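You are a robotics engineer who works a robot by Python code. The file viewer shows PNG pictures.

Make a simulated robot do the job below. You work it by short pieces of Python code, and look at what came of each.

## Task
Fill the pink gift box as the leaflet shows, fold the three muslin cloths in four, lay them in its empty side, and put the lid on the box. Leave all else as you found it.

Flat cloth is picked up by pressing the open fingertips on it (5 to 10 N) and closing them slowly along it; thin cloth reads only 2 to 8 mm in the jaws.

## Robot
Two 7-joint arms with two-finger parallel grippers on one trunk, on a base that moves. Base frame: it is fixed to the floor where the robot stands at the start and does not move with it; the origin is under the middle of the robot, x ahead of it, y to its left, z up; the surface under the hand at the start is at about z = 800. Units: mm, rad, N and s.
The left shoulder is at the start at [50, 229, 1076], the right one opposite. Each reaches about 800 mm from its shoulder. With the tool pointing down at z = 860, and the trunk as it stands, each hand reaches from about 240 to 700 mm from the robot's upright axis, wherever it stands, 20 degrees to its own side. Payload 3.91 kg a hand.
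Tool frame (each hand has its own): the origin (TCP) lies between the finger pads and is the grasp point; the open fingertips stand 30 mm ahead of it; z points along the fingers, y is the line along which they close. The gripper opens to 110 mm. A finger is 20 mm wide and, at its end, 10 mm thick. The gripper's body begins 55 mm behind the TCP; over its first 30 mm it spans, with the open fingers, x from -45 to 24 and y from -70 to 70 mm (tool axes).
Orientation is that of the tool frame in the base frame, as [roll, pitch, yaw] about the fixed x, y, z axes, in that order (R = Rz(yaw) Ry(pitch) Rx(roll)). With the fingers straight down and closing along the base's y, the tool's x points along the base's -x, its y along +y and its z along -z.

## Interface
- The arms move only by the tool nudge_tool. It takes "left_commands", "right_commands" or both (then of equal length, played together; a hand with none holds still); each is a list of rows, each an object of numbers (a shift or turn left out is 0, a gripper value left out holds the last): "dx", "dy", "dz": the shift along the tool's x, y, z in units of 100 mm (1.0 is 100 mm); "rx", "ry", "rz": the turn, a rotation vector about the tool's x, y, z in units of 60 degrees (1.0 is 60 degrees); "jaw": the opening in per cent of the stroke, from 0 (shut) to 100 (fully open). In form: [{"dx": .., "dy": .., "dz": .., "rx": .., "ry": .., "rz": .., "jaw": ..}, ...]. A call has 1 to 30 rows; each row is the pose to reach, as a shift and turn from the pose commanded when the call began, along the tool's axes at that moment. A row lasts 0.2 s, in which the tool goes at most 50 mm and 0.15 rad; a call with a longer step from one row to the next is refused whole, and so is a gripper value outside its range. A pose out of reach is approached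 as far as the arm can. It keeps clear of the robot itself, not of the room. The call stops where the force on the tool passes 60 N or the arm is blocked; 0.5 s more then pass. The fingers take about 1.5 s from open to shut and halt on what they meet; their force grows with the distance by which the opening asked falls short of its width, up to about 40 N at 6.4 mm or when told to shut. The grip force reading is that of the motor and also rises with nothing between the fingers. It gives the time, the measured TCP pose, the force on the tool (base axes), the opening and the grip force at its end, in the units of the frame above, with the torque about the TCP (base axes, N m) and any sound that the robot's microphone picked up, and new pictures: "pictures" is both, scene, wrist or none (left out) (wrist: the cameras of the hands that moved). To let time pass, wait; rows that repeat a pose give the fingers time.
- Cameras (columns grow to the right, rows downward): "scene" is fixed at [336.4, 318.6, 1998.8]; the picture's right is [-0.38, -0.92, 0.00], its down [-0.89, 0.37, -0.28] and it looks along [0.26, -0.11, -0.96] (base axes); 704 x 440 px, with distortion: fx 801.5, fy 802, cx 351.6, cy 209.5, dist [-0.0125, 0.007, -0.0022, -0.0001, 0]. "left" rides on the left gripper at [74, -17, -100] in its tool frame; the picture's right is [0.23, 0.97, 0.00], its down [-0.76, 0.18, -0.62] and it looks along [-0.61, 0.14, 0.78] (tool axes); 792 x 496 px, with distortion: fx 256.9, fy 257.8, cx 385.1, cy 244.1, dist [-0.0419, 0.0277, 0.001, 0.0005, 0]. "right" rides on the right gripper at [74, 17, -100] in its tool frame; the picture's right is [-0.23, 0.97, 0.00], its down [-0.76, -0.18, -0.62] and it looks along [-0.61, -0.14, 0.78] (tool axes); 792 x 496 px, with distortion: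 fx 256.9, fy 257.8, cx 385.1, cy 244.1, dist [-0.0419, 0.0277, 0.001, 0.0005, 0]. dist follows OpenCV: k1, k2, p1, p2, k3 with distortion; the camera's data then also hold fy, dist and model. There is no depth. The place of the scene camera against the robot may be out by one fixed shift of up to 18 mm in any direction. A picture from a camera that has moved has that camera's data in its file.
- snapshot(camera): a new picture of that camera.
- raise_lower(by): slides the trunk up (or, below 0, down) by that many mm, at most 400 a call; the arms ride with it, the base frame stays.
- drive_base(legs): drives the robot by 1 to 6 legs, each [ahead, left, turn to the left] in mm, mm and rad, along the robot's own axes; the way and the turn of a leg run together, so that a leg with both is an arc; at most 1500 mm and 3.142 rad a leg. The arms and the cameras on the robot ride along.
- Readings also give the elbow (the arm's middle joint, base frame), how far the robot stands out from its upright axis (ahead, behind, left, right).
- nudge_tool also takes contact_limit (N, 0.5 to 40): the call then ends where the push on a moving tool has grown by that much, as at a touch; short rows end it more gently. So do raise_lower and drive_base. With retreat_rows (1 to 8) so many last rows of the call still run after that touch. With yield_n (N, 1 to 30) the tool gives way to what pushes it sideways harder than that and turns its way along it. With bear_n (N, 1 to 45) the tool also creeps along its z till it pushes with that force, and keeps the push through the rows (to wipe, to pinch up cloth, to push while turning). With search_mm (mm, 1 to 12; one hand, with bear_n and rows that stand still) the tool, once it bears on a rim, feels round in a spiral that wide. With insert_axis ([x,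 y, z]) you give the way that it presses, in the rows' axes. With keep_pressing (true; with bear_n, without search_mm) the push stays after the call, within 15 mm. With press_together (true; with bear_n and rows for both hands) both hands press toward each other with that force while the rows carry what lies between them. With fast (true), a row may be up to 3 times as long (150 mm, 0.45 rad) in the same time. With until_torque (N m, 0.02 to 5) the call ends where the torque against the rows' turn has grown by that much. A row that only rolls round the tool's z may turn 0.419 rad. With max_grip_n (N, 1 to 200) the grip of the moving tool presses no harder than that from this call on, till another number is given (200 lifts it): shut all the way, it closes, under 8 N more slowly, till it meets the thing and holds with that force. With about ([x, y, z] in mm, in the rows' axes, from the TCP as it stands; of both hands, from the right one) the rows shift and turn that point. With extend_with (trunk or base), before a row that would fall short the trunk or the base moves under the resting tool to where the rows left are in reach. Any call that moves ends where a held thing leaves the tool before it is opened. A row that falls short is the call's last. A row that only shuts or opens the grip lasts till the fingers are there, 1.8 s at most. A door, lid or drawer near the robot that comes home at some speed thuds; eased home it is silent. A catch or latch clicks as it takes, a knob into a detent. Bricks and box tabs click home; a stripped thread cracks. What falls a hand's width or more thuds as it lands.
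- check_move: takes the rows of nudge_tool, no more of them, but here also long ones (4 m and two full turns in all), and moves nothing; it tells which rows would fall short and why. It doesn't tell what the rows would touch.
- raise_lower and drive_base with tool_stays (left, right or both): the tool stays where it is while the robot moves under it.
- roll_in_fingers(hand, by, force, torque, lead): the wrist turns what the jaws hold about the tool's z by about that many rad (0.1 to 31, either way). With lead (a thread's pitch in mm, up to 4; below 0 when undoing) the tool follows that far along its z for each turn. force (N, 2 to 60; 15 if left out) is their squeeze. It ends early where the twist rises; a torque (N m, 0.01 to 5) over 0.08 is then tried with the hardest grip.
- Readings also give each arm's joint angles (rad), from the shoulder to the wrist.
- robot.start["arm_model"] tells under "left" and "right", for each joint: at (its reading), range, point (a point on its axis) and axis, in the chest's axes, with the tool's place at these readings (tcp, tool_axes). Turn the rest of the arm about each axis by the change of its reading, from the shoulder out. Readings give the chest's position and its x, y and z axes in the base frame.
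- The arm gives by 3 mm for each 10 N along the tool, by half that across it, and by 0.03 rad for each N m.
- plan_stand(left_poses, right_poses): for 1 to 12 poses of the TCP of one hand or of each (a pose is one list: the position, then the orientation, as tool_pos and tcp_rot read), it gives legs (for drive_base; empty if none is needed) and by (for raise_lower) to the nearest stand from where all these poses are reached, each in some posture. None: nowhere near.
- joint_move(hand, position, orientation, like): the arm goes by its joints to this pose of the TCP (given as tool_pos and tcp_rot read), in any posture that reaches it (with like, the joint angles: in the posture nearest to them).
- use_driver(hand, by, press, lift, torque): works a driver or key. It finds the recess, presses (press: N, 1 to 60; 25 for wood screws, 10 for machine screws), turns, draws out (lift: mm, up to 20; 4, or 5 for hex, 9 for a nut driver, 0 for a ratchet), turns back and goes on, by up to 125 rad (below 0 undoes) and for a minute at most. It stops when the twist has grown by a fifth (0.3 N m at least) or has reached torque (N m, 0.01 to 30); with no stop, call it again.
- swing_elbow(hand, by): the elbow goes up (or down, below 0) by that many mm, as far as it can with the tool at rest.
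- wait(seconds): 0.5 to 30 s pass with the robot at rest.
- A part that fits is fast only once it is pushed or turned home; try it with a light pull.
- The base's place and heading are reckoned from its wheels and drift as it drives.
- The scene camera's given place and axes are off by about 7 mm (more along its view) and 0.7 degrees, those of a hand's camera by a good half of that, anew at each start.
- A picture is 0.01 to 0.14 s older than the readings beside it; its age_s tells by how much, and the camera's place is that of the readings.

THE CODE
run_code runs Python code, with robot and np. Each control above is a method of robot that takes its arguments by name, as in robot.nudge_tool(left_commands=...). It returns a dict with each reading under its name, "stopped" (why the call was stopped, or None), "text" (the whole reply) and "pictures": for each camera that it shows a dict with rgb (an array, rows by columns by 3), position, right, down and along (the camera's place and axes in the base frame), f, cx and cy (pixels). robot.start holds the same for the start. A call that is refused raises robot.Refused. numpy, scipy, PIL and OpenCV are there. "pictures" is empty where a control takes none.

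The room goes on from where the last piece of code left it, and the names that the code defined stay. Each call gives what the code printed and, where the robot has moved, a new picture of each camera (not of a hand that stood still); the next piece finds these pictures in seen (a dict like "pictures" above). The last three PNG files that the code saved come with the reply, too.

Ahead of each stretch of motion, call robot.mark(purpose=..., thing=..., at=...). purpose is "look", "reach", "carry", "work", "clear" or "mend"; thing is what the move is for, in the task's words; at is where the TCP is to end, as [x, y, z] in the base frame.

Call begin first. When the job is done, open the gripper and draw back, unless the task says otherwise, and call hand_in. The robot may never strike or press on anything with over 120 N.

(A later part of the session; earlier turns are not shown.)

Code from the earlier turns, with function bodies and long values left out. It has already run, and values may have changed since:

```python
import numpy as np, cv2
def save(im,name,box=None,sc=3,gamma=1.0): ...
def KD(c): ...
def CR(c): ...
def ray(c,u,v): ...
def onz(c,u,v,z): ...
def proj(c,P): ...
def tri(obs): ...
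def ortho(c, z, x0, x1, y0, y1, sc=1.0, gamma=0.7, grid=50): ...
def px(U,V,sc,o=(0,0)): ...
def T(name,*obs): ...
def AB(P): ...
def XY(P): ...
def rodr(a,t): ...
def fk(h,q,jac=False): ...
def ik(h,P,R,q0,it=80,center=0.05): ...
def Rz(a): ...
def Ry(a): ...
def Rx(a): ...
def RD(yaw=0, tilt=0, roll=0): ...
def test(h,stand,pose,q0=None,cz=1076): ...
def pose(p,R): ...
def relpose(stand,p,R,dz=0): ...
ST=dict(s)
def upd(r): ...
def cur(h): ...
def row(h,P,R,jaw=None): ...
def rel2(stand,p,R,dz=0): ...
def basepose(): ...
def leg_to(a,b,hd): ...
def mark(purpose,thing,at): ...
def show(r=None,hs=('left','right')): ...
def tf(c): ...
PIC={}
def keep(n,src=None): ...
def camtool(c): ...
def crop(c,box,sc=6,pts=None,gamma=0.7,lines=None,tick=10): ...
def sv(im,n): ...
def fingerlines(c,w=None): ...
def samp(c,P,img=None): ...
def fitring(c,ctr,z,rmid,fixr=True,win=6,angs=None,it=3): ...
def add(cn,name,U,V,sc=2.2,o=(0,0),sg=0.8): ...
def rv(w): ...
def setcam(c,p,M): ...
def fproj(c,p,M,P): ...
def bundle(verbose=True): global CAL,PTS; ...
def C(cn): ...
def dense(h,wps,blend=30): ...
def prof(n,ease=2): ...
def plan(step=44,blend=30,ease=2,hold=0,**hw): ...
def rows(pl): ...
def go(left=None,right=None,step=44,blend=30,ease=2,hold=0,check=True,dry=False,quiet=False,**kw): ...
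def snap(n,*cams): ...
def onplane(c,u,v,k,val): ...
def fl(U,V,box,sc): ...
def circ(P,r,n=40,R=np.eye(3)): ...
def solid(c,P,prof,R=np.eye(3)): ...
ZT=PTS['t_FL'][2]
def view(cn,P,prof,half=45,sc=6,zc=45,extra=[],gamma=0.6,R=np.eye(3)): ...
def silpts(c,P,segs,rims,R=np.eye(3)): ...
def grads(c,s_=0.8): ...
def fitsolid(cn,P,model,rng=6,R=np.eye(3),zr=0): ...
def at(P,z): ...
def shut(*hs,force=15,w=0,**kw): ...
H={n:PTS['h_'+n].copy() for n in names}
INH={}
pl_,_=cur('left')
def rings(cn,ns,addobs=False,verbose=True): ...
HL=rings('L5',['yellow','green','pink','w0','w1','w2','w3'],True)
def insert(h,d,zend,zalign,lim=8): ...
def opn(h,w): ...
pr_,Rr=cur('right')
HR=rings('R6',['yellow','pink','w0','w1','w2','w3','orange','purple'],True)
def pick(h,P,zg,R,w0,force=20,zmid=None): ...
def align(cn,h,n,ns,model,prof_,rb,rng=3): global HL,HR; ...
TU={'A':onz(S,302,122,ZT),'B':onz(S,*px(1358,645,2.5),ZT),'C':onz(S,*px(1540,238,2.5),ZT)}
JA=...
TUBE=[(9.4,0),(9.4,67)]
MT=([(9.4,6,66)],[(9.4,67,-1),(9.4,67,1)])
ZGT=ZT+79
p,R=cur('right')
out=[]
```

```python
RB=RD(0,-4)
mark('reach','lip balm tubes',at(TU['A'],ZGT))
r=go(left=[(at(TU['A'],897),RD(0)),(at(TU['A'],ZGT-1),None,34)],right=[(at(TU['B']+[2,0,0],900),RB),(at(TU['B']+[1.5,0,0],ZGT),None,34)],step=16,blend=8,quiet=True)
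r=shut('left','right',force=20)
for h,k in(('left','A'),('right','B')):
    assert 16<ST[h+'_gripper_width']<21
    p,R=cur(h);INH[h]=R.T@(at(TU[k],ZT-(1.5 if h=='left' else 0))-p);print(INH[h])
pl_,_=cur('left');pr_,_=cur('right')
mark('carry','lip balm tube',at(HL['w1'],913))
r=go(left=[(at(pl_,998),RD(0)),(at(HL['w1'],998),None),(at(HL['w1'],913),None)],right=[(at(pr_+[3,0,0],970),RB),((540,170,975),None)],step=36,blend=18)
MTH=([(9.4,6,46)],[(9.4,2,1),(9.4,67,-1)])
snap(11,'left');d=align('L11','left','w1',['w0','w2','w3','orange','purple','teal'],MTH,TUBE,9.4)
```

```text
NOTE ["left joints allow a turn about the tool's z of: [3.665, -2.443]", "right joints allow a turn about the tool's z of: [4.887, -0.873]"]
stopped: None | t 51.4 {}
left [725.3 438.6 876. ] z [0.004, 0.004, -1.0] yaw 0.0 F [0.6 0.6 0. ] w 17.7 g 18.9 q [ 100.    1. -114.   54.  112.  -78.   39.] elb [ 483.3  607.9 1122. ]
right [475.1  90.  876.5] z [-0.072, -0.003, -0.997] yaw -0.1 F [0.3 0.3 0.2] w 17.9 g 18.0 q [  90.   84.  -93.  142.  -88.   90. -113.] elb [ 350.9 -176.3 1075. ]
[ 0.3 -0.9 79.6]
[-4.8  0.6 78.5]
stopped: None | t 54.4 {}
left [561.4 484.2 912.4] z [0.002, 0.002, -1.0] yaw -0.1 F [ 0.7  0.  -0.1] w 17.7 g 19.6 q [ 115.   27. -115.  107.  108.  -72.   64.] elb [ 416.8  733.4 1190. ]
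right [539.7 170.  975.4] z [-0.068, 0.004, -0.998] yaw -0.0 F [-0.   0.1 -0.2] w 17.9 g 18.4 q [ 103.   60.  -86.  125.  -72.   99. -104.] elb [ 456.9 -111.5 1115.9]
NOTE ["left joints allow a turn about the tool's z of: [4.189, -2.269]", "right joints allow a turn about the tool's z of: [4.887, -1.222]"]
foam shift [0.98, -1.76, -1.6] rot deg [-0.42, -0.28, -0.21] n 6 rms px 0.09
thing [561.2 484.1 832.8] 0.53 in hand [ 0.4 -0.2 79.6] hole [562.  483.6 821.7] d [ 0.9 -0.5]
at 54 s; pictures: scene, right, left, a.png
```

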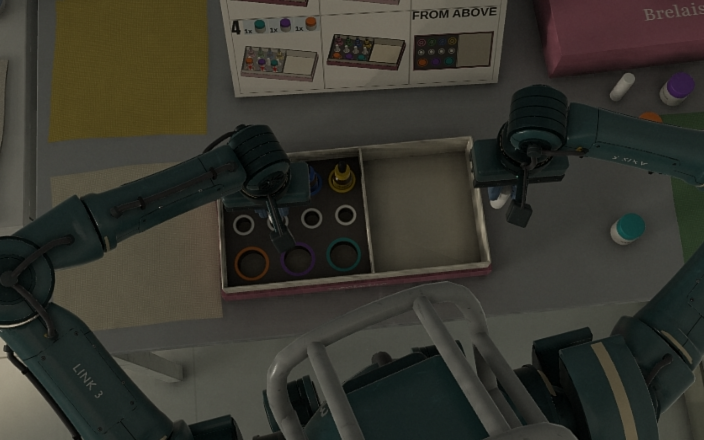

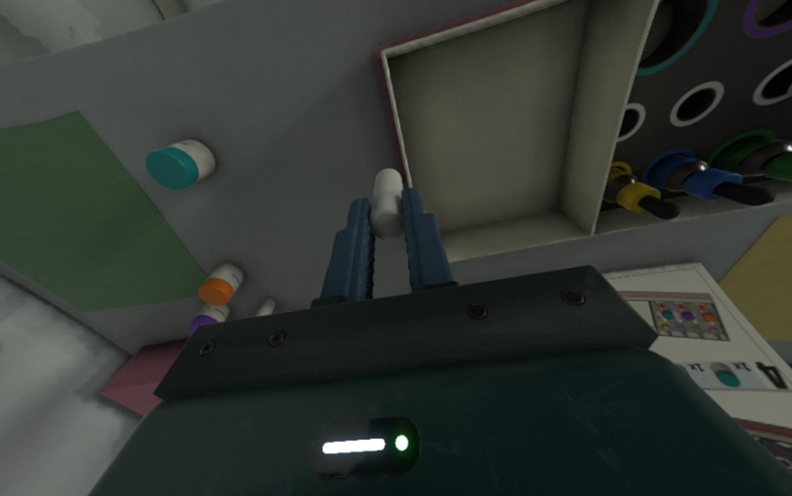

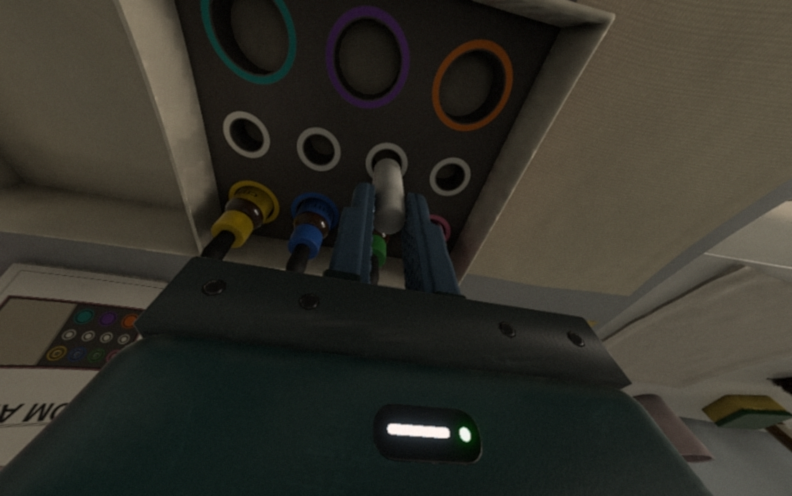

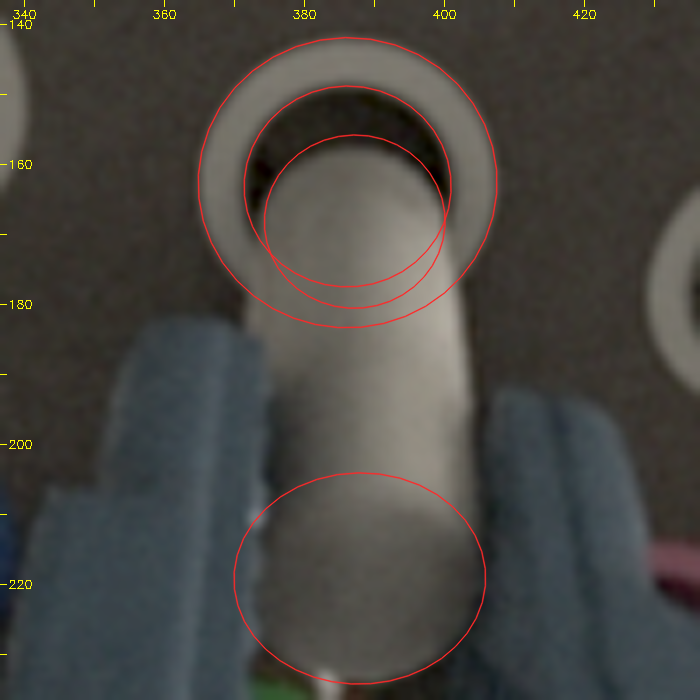

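```python
mark('carry','lip balm tube',at(HL['w1'],879.5))
r=insert('left',(0.2,-0.6),879.5,906)
p,R=cur('left');assert p[2]<884,p
mark('clear','lip balm tube',at(p,950))
opn('left',28)
r=go(left=[(at(p,952),R)],step=32,quiet=True)
T_=at(HR['w2'],0)-RB@INH['right'];T_[2]=HR['w2'][2]+12-(RB@INH['right'])[2]
mark('carry','lip balm tube',T_)
r=go(left=[((560,540,975),RD(0)),((600,790,1000),RD(0),40)],right=[(at(T_,972),RB),(T_,None)],step=36,blend=14)
snap(12,'right');d=align('R12','right','w2',['w0','w3','orange','purple','teal'],MTH,TUBE,9.4)
```

```text
stopped: None | t 56.3 {}
left [561.6 483.6 880.4] z [0.002, 0.002, -1.0] yaw 0.0 F [ 0.   0.  -0.2] w 17.7 g 19.1 q [ 112.   26. -117.  108.  104.  -69.   65.] elb [ 426.5  730.8 1173.9]
NOTE ["left joints allow a turn about the tool's z of: [4.189, -2.094]"]
NOTE ["left joints allow a turn about the tool's z of: [4.189, -2.269]"]
stopped: None | t 60.8 {}
left [602.  790.1 999.3] z [-0.007, 0.002, -1.0] yaw -0.1 F [ 0.7 -0.3  0.1] w 39.5 g 0.1 q [ 122.   55. -117.   81.  107.  -93.   13.] elb [ 306.4  836.5 1170.1]
right [559.2 433.1 914.2] z [-0.067, 0.001, -0.998] yaw 0.0 F [ 0.1  0.4 -0.2] w 17.9 g 18.6 q [ 96.  10. -92.  93. -80.  88. -89.] elb [ 560.1  132.3 1110. ]
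NOTE ["left joints allow a turn about the tool's z of: [3.142, -2.793]", "right joints allow a turn about the tool's z of: [5.236, -1.396]"]
foam shift [-3.42, -0.44, 1.12] rot deg [-0.13, 0.08, 0.11] n 5 rms px 0.05
thing [557.9 432.9 835.6] 0.56 in hand [-3.9 -0.3 78.5] hole [558.3 433.9 824.5] d [0.4 1.1]
at 61 s; pictures: scene, right, left, a.png
```

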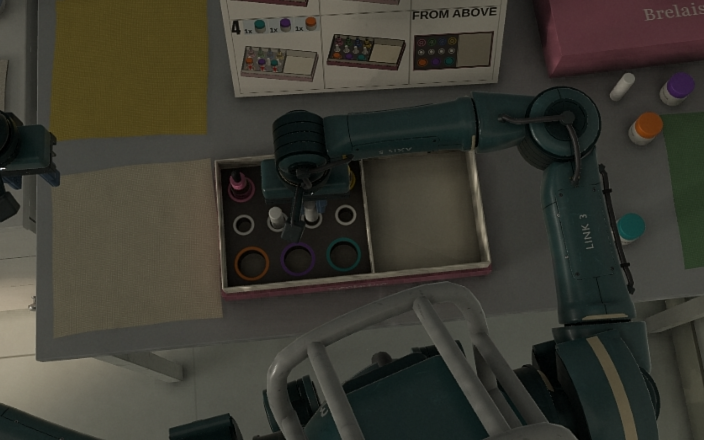

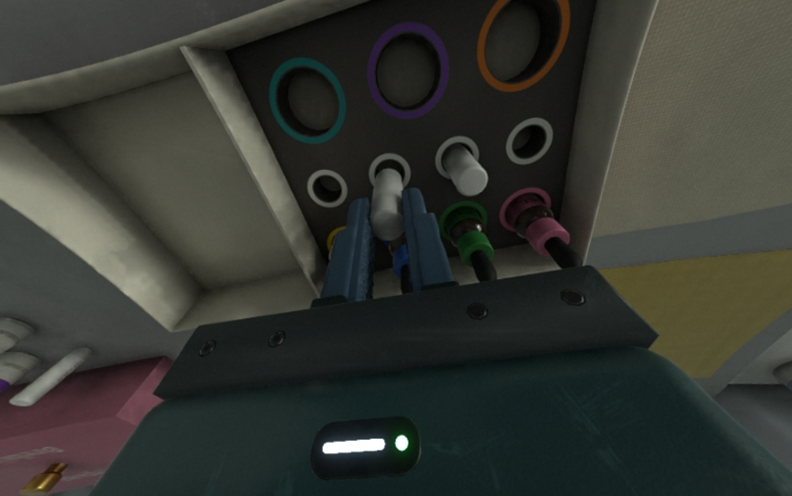

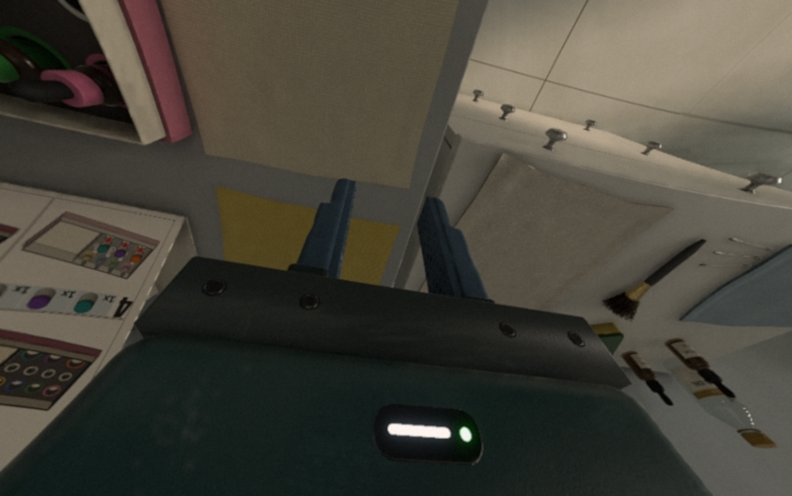

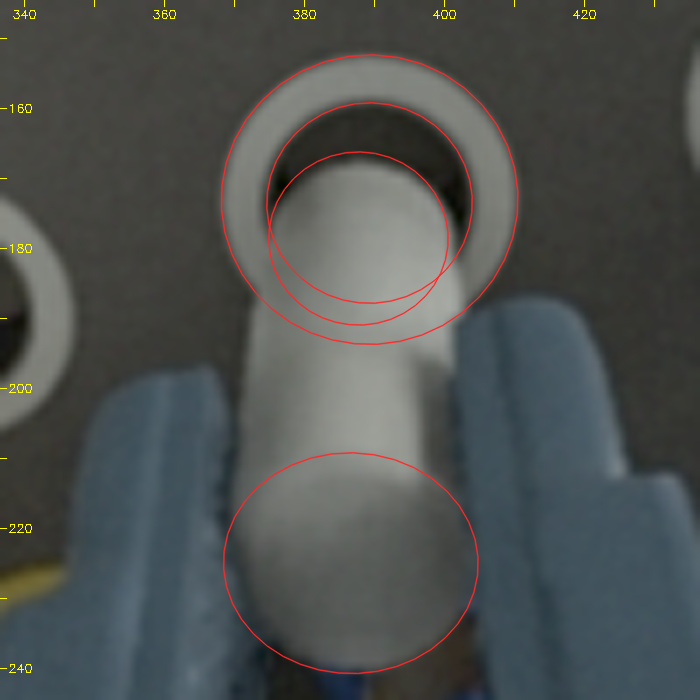

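```python
mark('carry','lip balm tube',at(HR['w2'],880))
r=insert('right',(-0.3,1.0),880,908)
p,R=cur('right');assert p[2]<885,p
mark('clear','lip balm tube',at(p,950))
opn('right',28)
RC=RD(-20)
mark('reach','lip balm tube',at(TU['C'],912))
r=go(right=[(at(p,962),R),((590,250,962),RD(-5),36),(at(TU['C'],955),RC,40),(at(TU['C'],912),None)],step=42,blend=18)
snap(13,'right')
P,sc_=fitsolid('R13',TU['C'],MTH,rng=5);print(P,sc_);TU['C']=P
JAR=[(19,0),(19,31),(19,46)];MJ=([(19,4,44)],[(19,1.5,1),(19,31,1),(19,45.5,-1)])
out=[view('R13',P,TUBE,40,6,33)]
for k in('orange','purple'):
    P,sc_=fitsolid('R13',JA[k],MJ,rng=5);print(k,P,sc_);JA[k]=P;out.append(view('R13',P,JAR,60,4,22))
sv(np.hstack(out),'a.png')
```

```text
stopped: None | t 62.6 {}
right [559.  434.7 881.1] z [-0.067, 0.001, -0.998] yaw 0.0 F [ 0.3 -0.   2.1] w 17.9 g 18.1 q [ 93.  10. -95.  93. -83.  85. -88.] elb [ 561.8  134.9 1093.2]
NOTE ["right joints allow a turn about the tool's z of: [5.061, -1.396]"]
stopped: None | t 67.3 {}
right [728.1 -65.8 913.1] z [-0.002, 0.0, -1.0] yaw -19.9 F [0.1 0.4 0.1] w 38.5 g 0.1 q [  95.   67.  -92.   74.  -89.   93. -144.] elb [ 435.2 -132.6 1088. ]
NOTE ["right joints allow a turn about the tool's z of: [5.411, -0.349]"]
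[728.5 -65.2 797.9] 0.5354187148907865
orange [659.8 -93.4 797.9] 0.47539466739651853
purple [ 722.1 -156.3  797.9] 0.44629112029490015
at 67 s; pictures: scene, right, a.png
```

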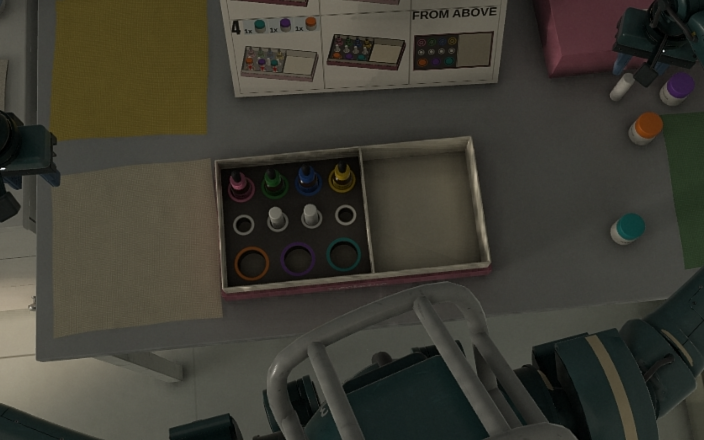

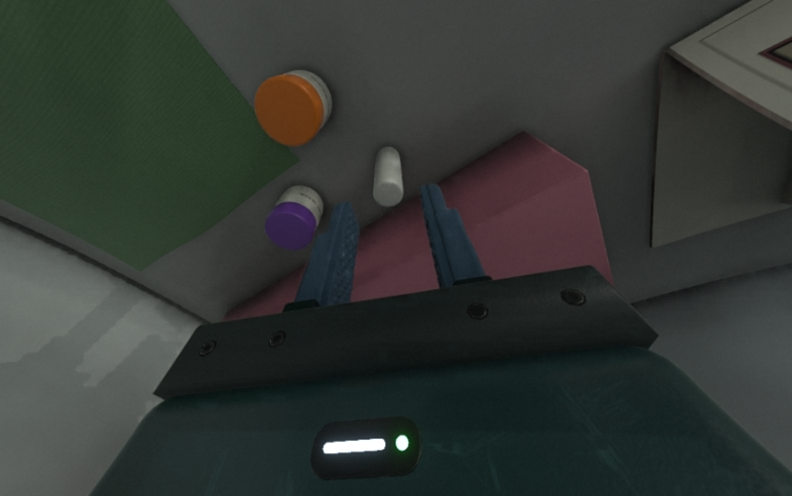

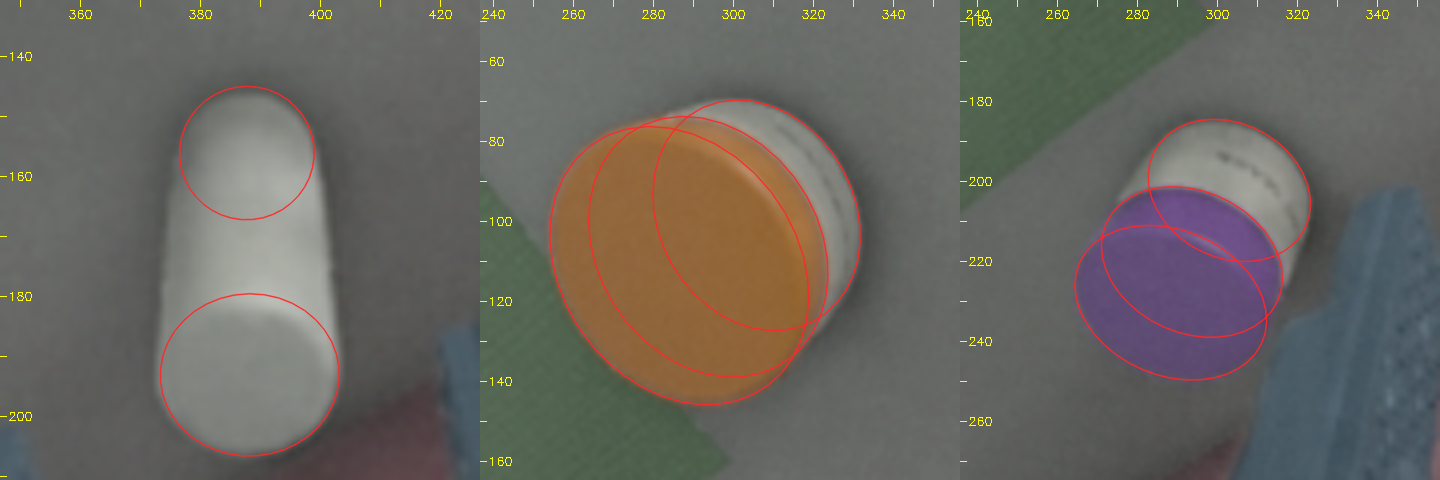

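```python
mark('reach','lip balm tube',at(TU['C'],ZGT))
p,R=pick('right',TU['C'],ZGT,RC,34)
assert 16<ST['right_gripper_width']<21
INH['right']=R.T@(TU['C']-p)
T_=at(HR['w3'],915)
mark('carry','lip balm tube',T_)
r=go(right=[(at(p,965),RC),((565,200,970),RD(0)),(at(T_,970),None),(T_,None)],step=42,blend=20)
snap(14,'right');d=align('R14','right','w3',['w0','orange','purple','teal'],MTH,TUBE,9.4)
```

```text
NOTE ["right joints allow a turn about the tool's z of: [5.411, -0.524]"]
stopped: None | t 69.3 {}
right [728.2 -65.  876.6] z [-0.0, -0.001, -1.0] yaw -19.9 F [ 0.  -0.1 -0.3] w 17.7 g 19.8 q [  91.   67.  -93.   74.  -89.   88. -143.] elb [ 435.2 -132.7 1077. ]
stopped: None | t 73.3 {}
right [560.6 383.5 914.1] z [0.003, -0.004, -1.0] yaw -0.1 F [-0.1 -0.1 -0.4] w 17.7 g 19.2 q [ 98.  19. -94. 104. -83.  87. -87.] elb [ 557.9   83.7 1116. ]
NOTE ["right joints allow a turn about the tool's z of: [4.538, -1.396]"]
skip orange 30 23.630258484855702
foam shift [-3.17, -0.38, 0.88] rot deg [-0.08, 0.05, 0.09] n 3 rms px 0.03
thing [560.5 383.  835.4] 0.59 in hand [ 0.3 -0.3 78.7] hole [559.4 382.7 824.3] d [-1.2 -0.3]
at 73 s; pictures: scene, right, a.png
```

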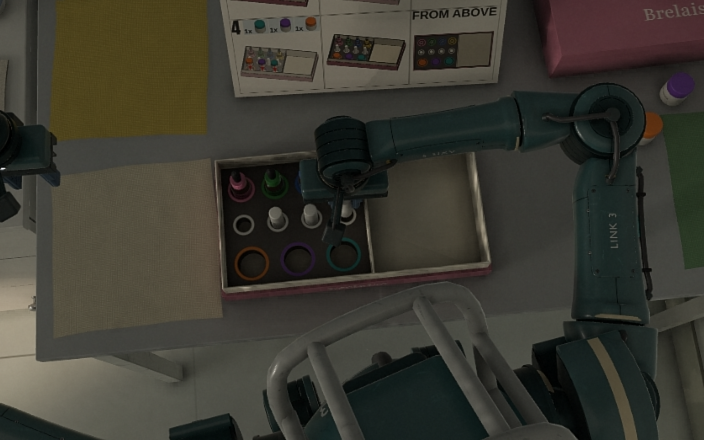

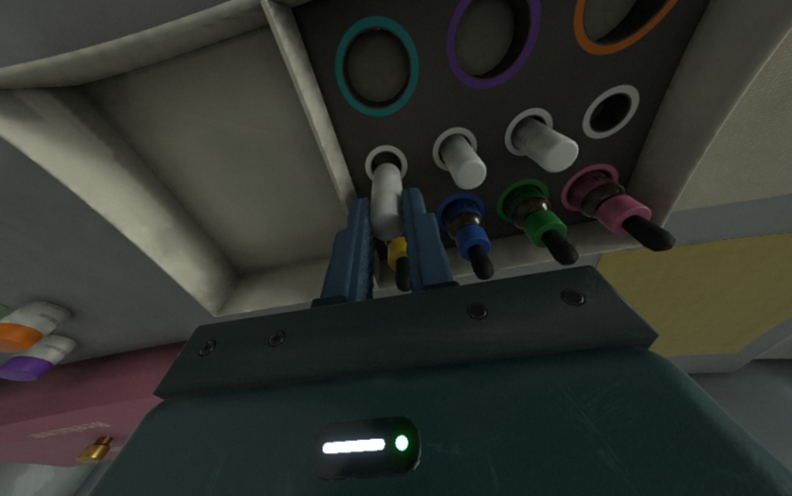

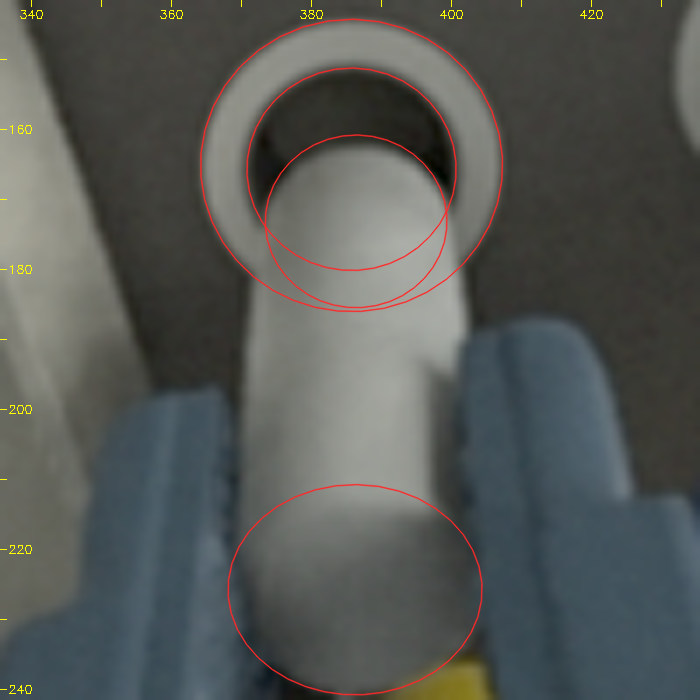

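```python
mark('carry','lip balm tube',at(HR['w3'],880))
r=insert('right',(-1.7,-0.3),880,908)
p,R=cur('right');assert p[2]<885,p
# leaflet plane
LP=np.array([PTS[n] for n in PTS if n.startswith('x_l') and n!='x_lidFLtop']);c0=LP.mean(0);nL=np.linalg.svd(LP-c0)[2][2];print('leaflet',c0,np.round(nL,3).tolist(),(LP-c0)@nL)
def onleaf(c,u,v):
    d=ray(c,u,v);o=c['position'];return o+d*((c0-o)@nL)/(d@nL)
for u,v in((0,289),(110,298),(306,272)): print(onleaf(C('L2'),u,v))
S=C('S1')
for n,(U,V),zs in(('chestFL',(860,968),(1150,1250)),('chestFR',(1055,878),(1150,1250)),('knob',(955,882),(900,1100)),('wheelL',(715,965),(100,600,1000)),('wheelR',(1090,865),(100,600,1000)),('cage',(900,775),(1400,1500))):
    for z in zs:
        P=onz(S,*px(U,V,2.5),z);b=basepose();print(n,z,Rz(np.radians(b[2]))[:2,:2].T@(P[:2]-b[:2]))
print(onz(C('R10'),425,17,100),onz(C('R10'),425,17,300),onz(C('R10'),475,2,100),onz(C('R10'),475,2,300))
sv(crop(PIC['S1'],(230,270,520,440),5,gamma=0.5),'a.png');sv(crop(PIC['R10'],(360,0,520,60),8,gamma=0.4),'b.png')
```

```text
stopped: None | t 75.2 {}
right [558.9 382.6 880.4] z [0.003, -0.004, -1.0] yaw -0.1 F [ 0.2 -0.   1.5] w 17.7 g 19.3 q [ 95.  19. -96. 104. -87.  85. -86.] elb [ 559.9   84.4 1099. ]
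NOTE ["right joints allow a turn about the tool's z of: [4.538, -1.396]"]
leaflet [823.3 363.6 891.7] [-0.875, 0.021, 0.484] [ 0.2 -0.3 -0.4  0.2 -0.9  0.5 -1.   0.6  1.1]
[ 914.8  179.6 1065.3]
[ 916.8  285.6 1064.1]
[882.4 538.7 990.8]
chestFL 1150 [132.5  47.3]
chestFL 1250 [126.  48.]
chestFR 1150 [148.  -39.6]
chestFR 1250 [139.6 -28.5]
knob 900 [180.  -14.8]
knob 1100 [161.3  -2.3]
wheelL 100 [236.1 168.9]
wheelL 600 [194.2 138.2]
wheelL 1000 [160.8 113.6]
wheelR 100 [ 239.  -191.3]
wheelR 600 [ 196.4 -126.5]
wheelR 1000 [162.3 -74.6]
cage 1400 [167.3  24.2]
cage 1500 [152.1  29.2]
[372.3 218.4 100. ] [379.  193.5 300. ] [373.1 348.7 100. ] [379.6 295.2 300. ]
at 75 s; pictures: scene, right, a.png, b.png
```

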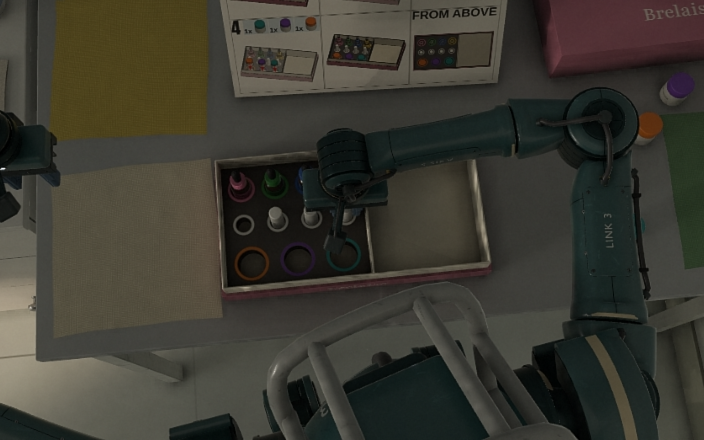

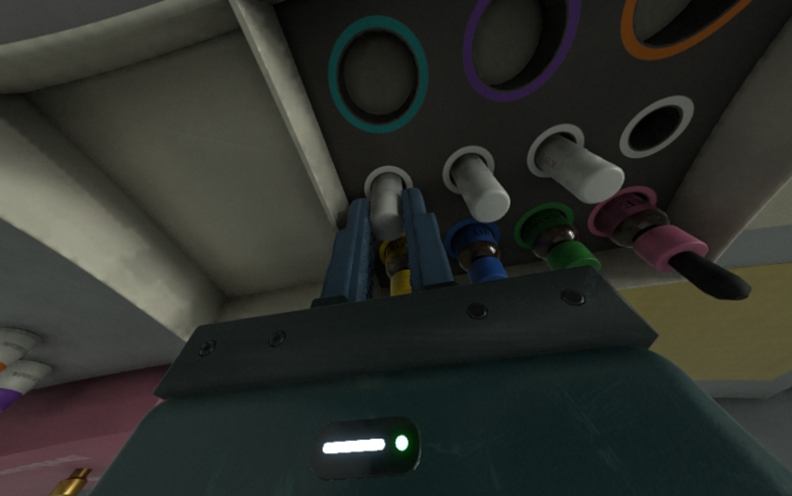

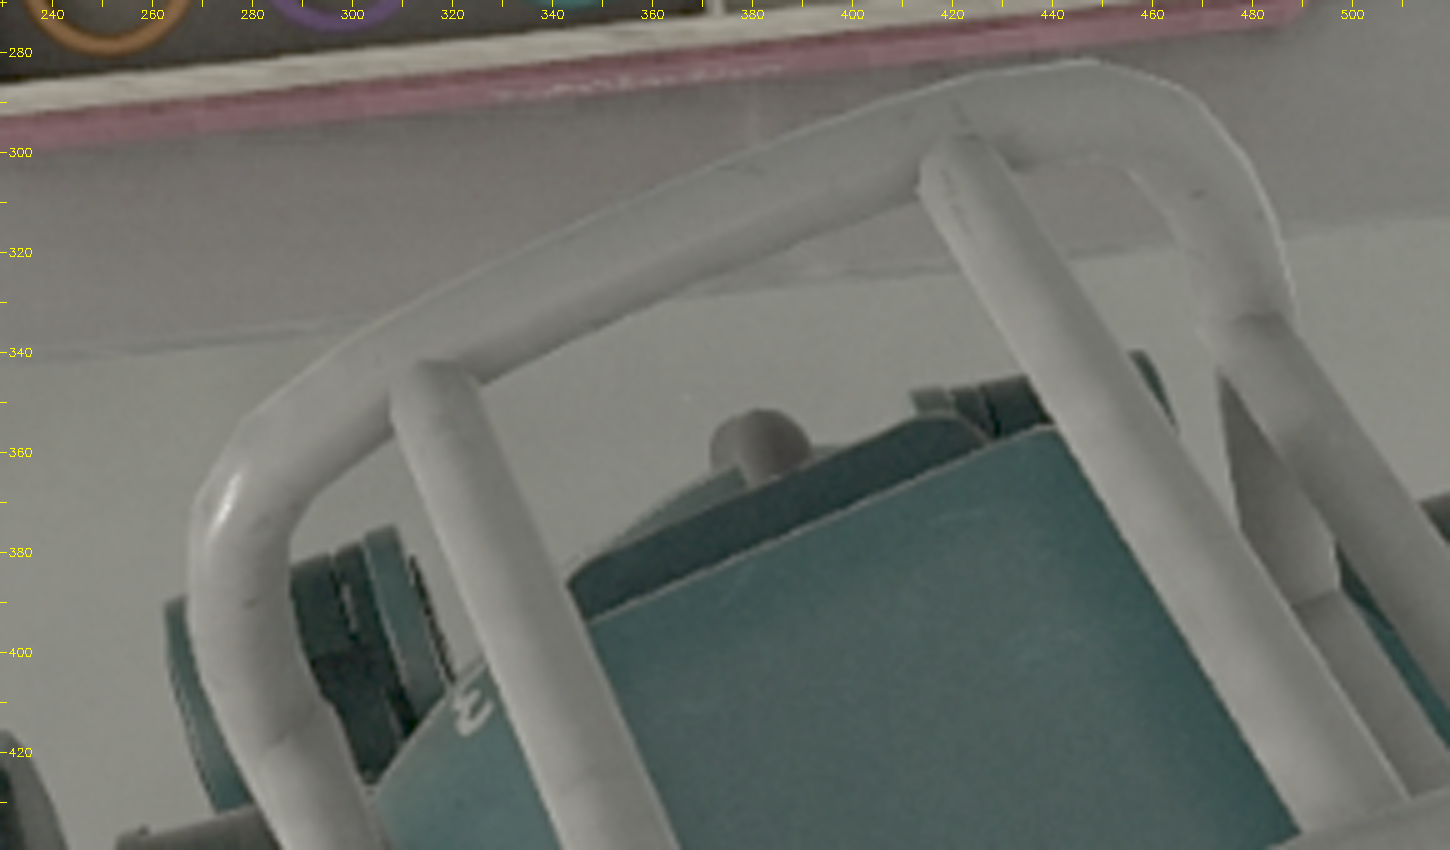

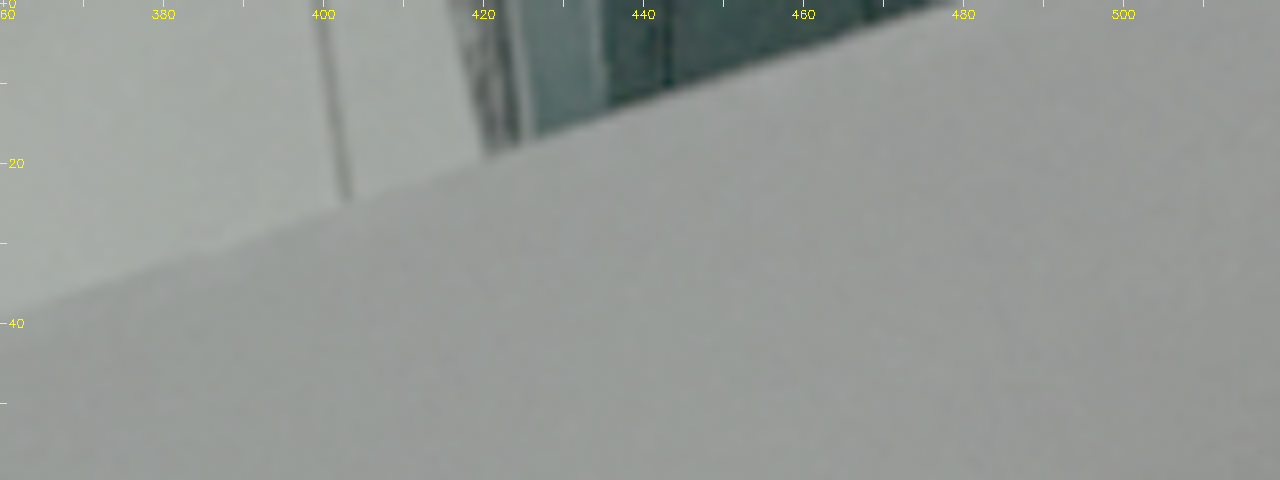

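```python
T4=np.array([1022,512,ZT])
def sidegrasp(T,psi,tau,zg=56,tip=12):
    R=RD(psi,tau);return T+[0,0,zg]-R[:,2]*(30-tip),R
ql=np.array(ST['left_joint angles'])
for stand in[(195,420,-28),(195,450,-22),(190,400,-32),(195,450,-28)]:
    for cz in(1076,1020):
        for psi,tau in((-45,50),(-40,45)):
            P,R=sidegrasp(T4,psi,tau);q,e,er,pts=test('left',stand,(P,R),ql,cz)
            print(stand,cz,psi,tau,'err',round(e),round(er,2),'d',round(np.linalg.norm(pts[5]-pts[1])),np.round(q*57.3),'elb',pts[3],'wr',pts[5])
for stand in[(165,337,9),(150,337,9)]:
  for psi,tau in((-45,50),(-25,50),(0,50),(-25,45)):
    P,R=sidegrasp(at(H['w0'],802),psi,tau);q,e,er,pts=test('left',stand,(P,R),ql)
    print(stand,psi,tau,'err',round(e),round(er,2),'d',round(np.linalg.norm(pts[5]-pts[1])),np.round(q*57.3),'elb',pts[3],'wr',pts[5])
```

```text
(195, 420, -28) 1076 -45 50 err 0 0.0 d 570 [ 74.  54. -77.  50. 111. -39. -37.] elb [ 627.2  721.9 1024.6] wr [909.4 624.7 987.6]
(195, 420, -28) 1076 -40 45 err 0 0.0 d 568 [ 79.  54. -84.  51. 103. -40. -23.] elb [ 631.8  716.1 1038.2] wr [ 909.4  606.6 1000.9]
(195, 420, -28) 1020 -45 50 err 0 0.0 d 564 [ 81.  56. -81.  53. 108. -43. -31.] elb [627.5 729.2 995. ] wr [909.4 624.7 987.6]
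(195, 420, -28) 1020 -40 45 err 0 0.0 d 563 [ 86.  55. -86.  53. 101. -46. -19.] elb [ 631.6  721.7 1006.5] wr [ 909.4  606.6 1000.9]
(195, 450, -22) 1076 -45 50 err 0 0.0 d 589 [ 76.  38. -75.  38. 106. -41. -38.] elb [ 624.   714.5 1017.7] wr [909.4 624.7 987.6]
(195, 450, -22) 1076 -40 45 err 0 0.0 d 588 [ 79.  37. -81.  39. 100. -42. -25.] elb [ 627.8  707.7 1031. ] wr [ 909.4  606.6 1000.9]
(195, 450, -22) 1020 -45 50 err 0 0.0 d 583 [ 82.  41. -78.  42. 105. -45. -32.] elb [625.6 724.3 989.7] wr [909.4 624.7 987.6]
(195, 450, -22) 1020 -40 45 err 0 0.0 d 584 [ 85.  39. -83.  42.  99. -47. -21.] elb [ 629.   715.2 1002.3] wr [ 909.4  606.6 1000.9]
(190, 400, -32) 1076 -45 50 err 0 0.0 d 565 [ 72.  63. -77.  52. 116. -39. -40.] elb [ 624.9  712.3 1030.4] wr [909.4 624.7 987.6]
(190, 400, -32) 1076 -40 45 err 0 0.0 d 562 [ 78.  62. -85.  54. 107. -40. -26.] elb [ 629.3  707.5 1043.1] wr [ 909.4  606.6 1000.9]
(190, 400, -32) 1020 -45 50 err 0 0.0 d 559 [ 81.  65. -82.  55. 113. -43. -35.] elb [624.2 719.3 999.4] wr [909.4 624.7 987.6]
(190, 400, -32) 1020 -40 45 err 0 0.0 d 557 [ 86.  64. -87.  56. 104. -46. -22.] elb [ 628.2  712.9 1009.3] wr [ 909.4  606.6 1000.9]
(195, 450, -28) 1076 -45 50 err 0 0.0 d 570 [ 75.  52. -79.  50. 108. -37. -32.] elb [ 633.2  737.5 1025. ] wr [909.4 624.7 987.6]
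(195, 450, -28) 1076 -40 45 err 0 0.0 d 568 [ 79.  50. -85.  51. 100. -39. -18.] elb [ 637.9  730.3 1038.4] wr [ 909.4  606.6 1000.9]
(195, 450, -28) 1020 -45 50 err 0 0.0 d 564 [ 82.  53. -82.  53. 105. -42. -27.] elb [633.8 744.8 995.5] wr [909.4 624.7 987.6]
(195, 450, -28) 1020 -40 45 err 0 0.0 d 563 [ 86.  52. -86.  53.  98. -45. -15.] elb [ 638.   735.9 1007. ] wr [ 909.4  606.6 1000.9]
(165, 337, 9) -45 50 err 0 0.0 d 293 [ 81.  70. -99. 130.  64. -30.  15.] elb [ 254.5  871.5 1054.3] wr [447.6 649.7 991.7]
(165, 337, 9) -25 50 err 0 0.0 d 254 [  80.   66. -100.  138.   30.  -47.   61.] elb [ 276.   864.6 1047.5] wr [415.8 604.4 991.7]
(165, 337, 9) 0 50 err 0 0.0 d 240 [  82.   51. -104.  141.   20.  -80.   92.] elb [ 348.3  828.9 1041.3] wr [400.9 537.  991.7]
(165, 337, 9) -25 45 err 0 0.0 d 260 [  84.   64. -100.  137.   39.  -50.   57.] elb [ 288.   861.  1055.5] wr [ 427.   599.2 1005.1]
(150, 337, 9) -45 50 err 0 0.0 d 307 [ 82.  68. -99. 127.  67. -30.  14.] elb [ 250.8  868.4 1053.7] wr [447.6 649.7 991.7]
(150, 337, 9) -25 50 err 0 0.0 d 268 [  81.   64. -100.  136.   32.  -46.   60.] elb [ 270.3  861.4 1047.9] wr [415.8 604.4 991.7]
(150, 337, 9) 0 50 err 0 0.0 d 254 [  83.   50. -103.  138.   22.  -78.   91.] elb [ 337.6  826.3 1043.6] wr [400.9 537.  991.7]
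(150, 337, 9) -25 45 err 0 0.0 d 274 [  84.   62. -100.  134.   41.  -49.   56.] elb [ 281.9  857.6 1056.1] wr [ 427.   599.2 1005.1]
at 75 s; pictures: none, as the robot has not moved
```

```python
def ride(P,R,frm,to):
    "pose that a hand has at stand `to`, if it has (P,R) at stand `frm`"
    A=Rz(np.radians(to[2]-frm[2]));P=np.array(P,float)
    return A@(P-[frm[0],frm[1],0])+[to[0],to[1],0],A@R
st2=(190,410,-30)
Pl,Rl=ride((780,660,1000),RD(-40,45),st2,basepose());print(Pl)
p,R=cur('right')
mark('clear','lip balm tube',(560,340,995))
opn('right',28)
r=go(right=[(at(p,960),R),((560,340,995),RD(0),56)],left=[(Pl,Rl,36)],step=40,blend=14,quiet=True)
mark('reach','lip balm tube behind the leaflet',(780,660,1000))
r=upd(robot.drive_base(legs=[leg_to(*st2)]));show(r);print(basepose())
```

```text
[ 463.3  904.5 1000. ]
NOTE ["left joints allow a turn about the tool's z of: [2.793, -3.142]", "right joints allow a turn about the tool's z of: [5.236, -1.396]"]
stopped: None | t 80.4 {}
left [782.5 662.5 999.2] z [0.539, -0.457, -0.707] yaw -40.0 F [ 0.3  0.2 -0.1] w 36.4 g 0.0 q [ 136.  113. -110.  112.   90.  -72.   -8.] elb [439.2 870.5 999.9]
right [499.4 163.8 995.6] z [-0.001, 0.003, -1.0] yaw -39.3 F [-0.2  0.3 -0.4] w 55.6 g 0.1 q [105.  27. -86. 107. -74.  96. -89.] elb [ 298.   -56.3 1150.2]
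(np.float64(187.9775936446491), np.float64(407.4836491045588), np.float64(-29.851101126315896))
at 80 s; pictures: scene, right, left
```

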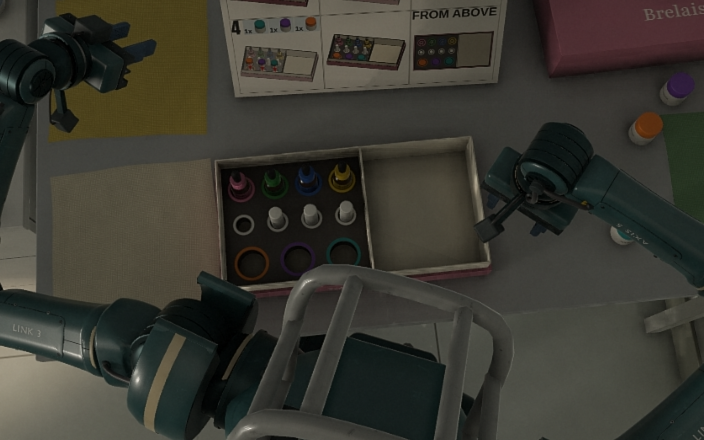

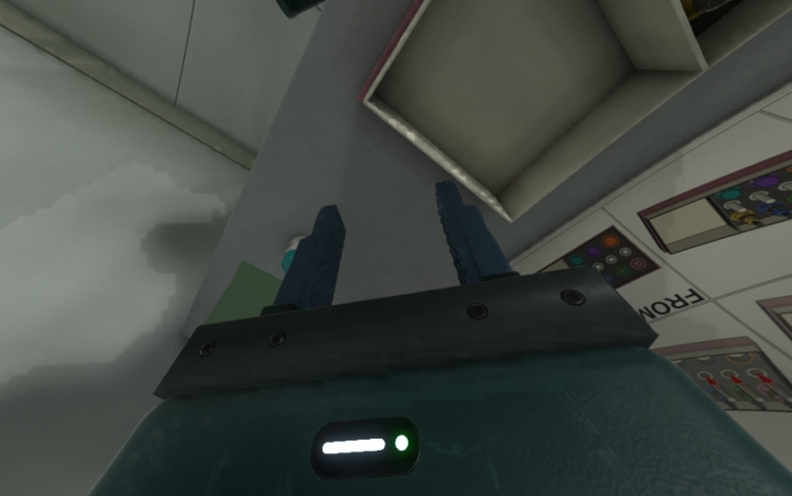

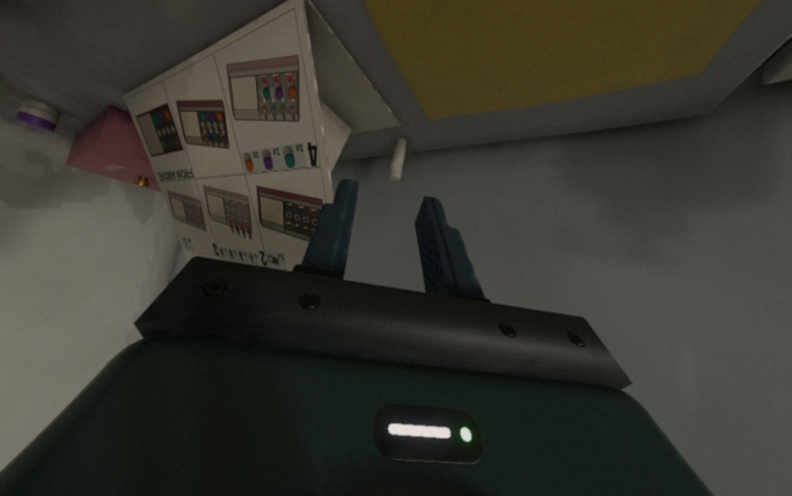

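```python
keep(15);c=C('L15')
sv(crop(c,(280,80,480,220),7,gamma=0.5),'a.png')
P=onz(c,401,141,ZT-1);print(P)
P,sc_=fitsolid('L15',P,([(9.4,6,62)],[(9.4,2,1),(9.4,67,-1)]),rng=12);print(P,sc_)
sv(np.hstack([view('L15',P,TUBE,30,10,33,gamma=0.5),view('L2',P,TUBE,30,10,33,gamma=0.5)]),'b.png')
for n,p in dict(yBR=(430,120),yBL=(701,73),foot=(400,123),wall1=(350,161),wall2=(450,150),wall3=(600,130)).items():print(n,onz(c,*p,ZT-1))
print(onleaf(c,333,203),onleaf(c,303,2))
```

```text
[1015.9  513.3  796.9]
[1013.2  514.9  796.9] 0.4300364559920802
yBR [976.  579.8 796.9]
yBL [984.5 829.8 796.9]
foot [970.6 534.9 796.9]
wall1 [1060.   368.9  796.9]
wall2 [1061.1  583.   796.9]
wall3 [1052.7  777.1  796.9]
[863.  541.6 955.6] [782.1 543.1 809.2]
at 80 s; pictures: a.png, b.png
```

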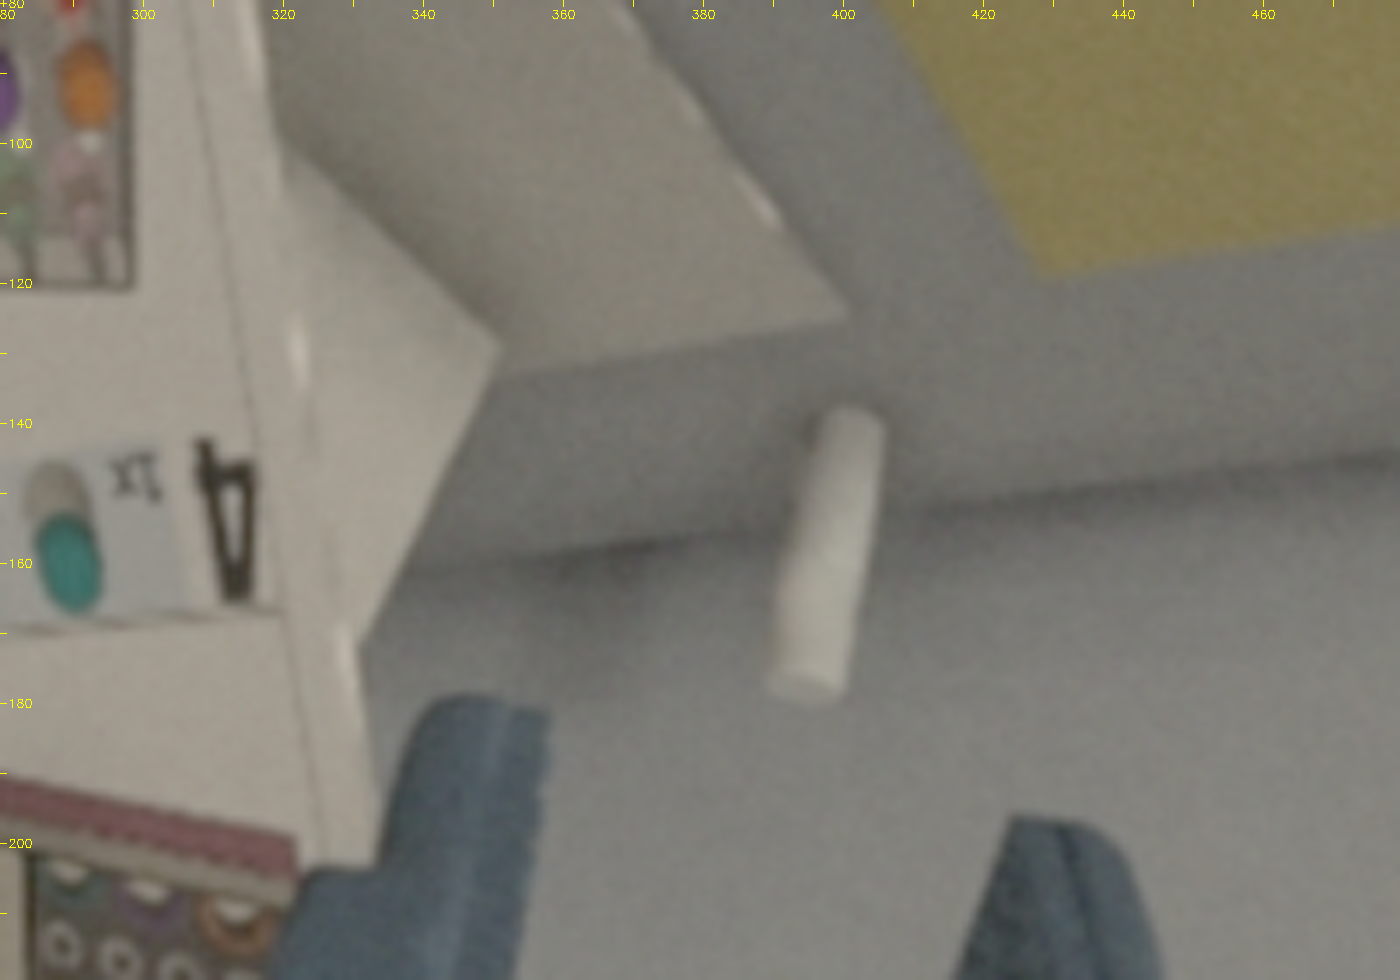

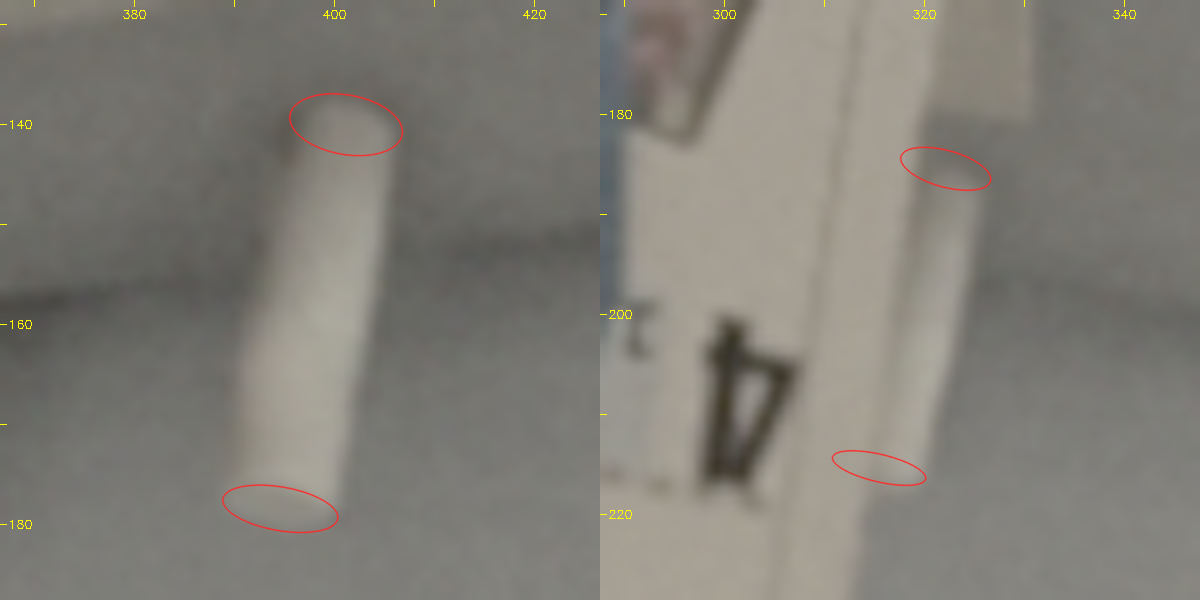

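```python
T4=np.array([1015,513.5,ZT-1])
def boxpts(x,y,z,n=5): return np.array([[a,b,c_] for a in np.linspace(*x,n) for b in np.linspace(*y,n+2) for c_ in np.linspace(*z,n)])
def handpts(h,w):
    sg=1 if h=='right' else -1
    o=[boxpts((-25,24),(-66,66),(-125,-55)),boxpts((-45,0),(-30,30),(-125,-55)),boxpts((56,96),(sg*17-18,sg*17+18),(-125,-85),3)]
    for s_ in(1,-1): o+=[boxpts((-10,10),(s_*w/2,s_*(w/2+10)),(0,30),3),boxpts((-10,10),(s_*w/2,s_*(w/2+18)),(-55,0),3)]
    o+=[circ((0,0,z),48,16) for z in(-130,-160,-190,-215,-235)]
    return np.vstack(o)
LB=np.array([778,543,802.]);LU=np.array([0.484,0,0.875]);LV=np.array([-0.024,-1,0.]);LN=np.cross(LU,LV)
def dleaf(P):
    q=P-LB;u=q@LU;v=q@LV;return np.linalg.norm(np.stack([u-np.clip(u,0,302),v-np.clip(v,0,426),q@LN],-1),axis=-1)
for psi,tau in((-45,50),(-50,50),(-50,55),(-55,55),(-55,60)):
    P,R=sidegrasp(T4,psi,tau,58);hp=handpts('left',34)@R.T
    hd=np.r_[R[:2,2],0];hd/=np.linalg.norm(hd)
    q,e,er,pts=test('left',basepose(),(P,R),np.array(ST['left_joint angles']))
    fa=np.linspace(pts[3],pts[5],20)
    print(psi,tau,'leaf',[round(dleaf(hp+P-hd*k+[0,0,dz]).min()) for dz in(0,15) for k in(0,30,60,90,130)],'wall',round(1057-(hp+P)[:,0].max()),'zmin',round((hp+P)[:,2].min()),'ik',round(e),round(np.linalg.norm(pts[5]-pts[1])),'forearm',round(dleaf(fa).min()))
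```

```text
-45 50 leaf [29, 17, 25, 31, 46, 22, 14, 20, 28, 46] wall 12 zmin 839 ik 0 566 forearm 88
-50 50 leaf [31, 29, 36, 44, 61, 24, 25, 32, 39, 60] wall 11 zmin 839 ik 0 577 forearm 99
-50 55 leaf [32, 34, 40, 46, 65, 25, 28, 35, 41, 64] wall 11 zmin 835 ik 0 573 forearm 107
-55 55 leaf [38, 44, 51, 58, 80, 32, 39, 46, 54, 79] wall 11 zmin 835 ik 0 585 forearm 118
-55 60 leaf [42, 49, 54, 61, 84, 37, 43, 49, 57, 83] wall 11 zmin 823 ik 0 584 forearm 126
at 80 s; pictures: none, as the robot has not moved
```

```python
P4,R4=sidegrasp(T4,-50,52,58);hd=np.r_[R4[:2,2],0];hd/=np.linalg.norm(hd)
w=[(P4-hd*135+[0,0,55],R4,34),(P4-hd*50+[0,0,5],R4)]
pl=plan(36,25,2,left=w);print([round(dleaf(handpts('left',34)@R.T+P).min()) for P,R,_ in pl['left']])
mark('reach','lip balm tube behind the leaflet',P4)
r=go(left=w,step=36,blend=25)
snap(16,'left')
P,sc_=fitsolid('L16',T4,([(9.4,6,62)],[(9.4,2,1),(9.4,67,-1)]),rng=7);print(P,sc_)
c=C('L16')
sv(np.hstack([view('L16',P,TUBE,70,6,33,gamma=0.5,extra=[np.array([[1057,b,ZT-1] for b in range(400,620,20)])])]),'a.png')
```

```text
[107, 91, 71, 61, 67, 65, 44, 36, 34, 34]
stopped: None | t 82.9 {}
left [974.  562.1 870.6] z [0.505, -0.604, -0.616] yaw -50.1 F [0.3 0.2 0. ] w 33.3 g 0.1 q [  90.   69. -109.   62.  143.  -33.  -57.] elb [ 603.   764.3 1070.1]
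NOTE ["left joints allow a turn about the tool's z of: [2.094, -4.189]"]
[1010.8  515.1  796.9] 0.34814275839220965
at 83 s; pictures: scene, left, a.png
```

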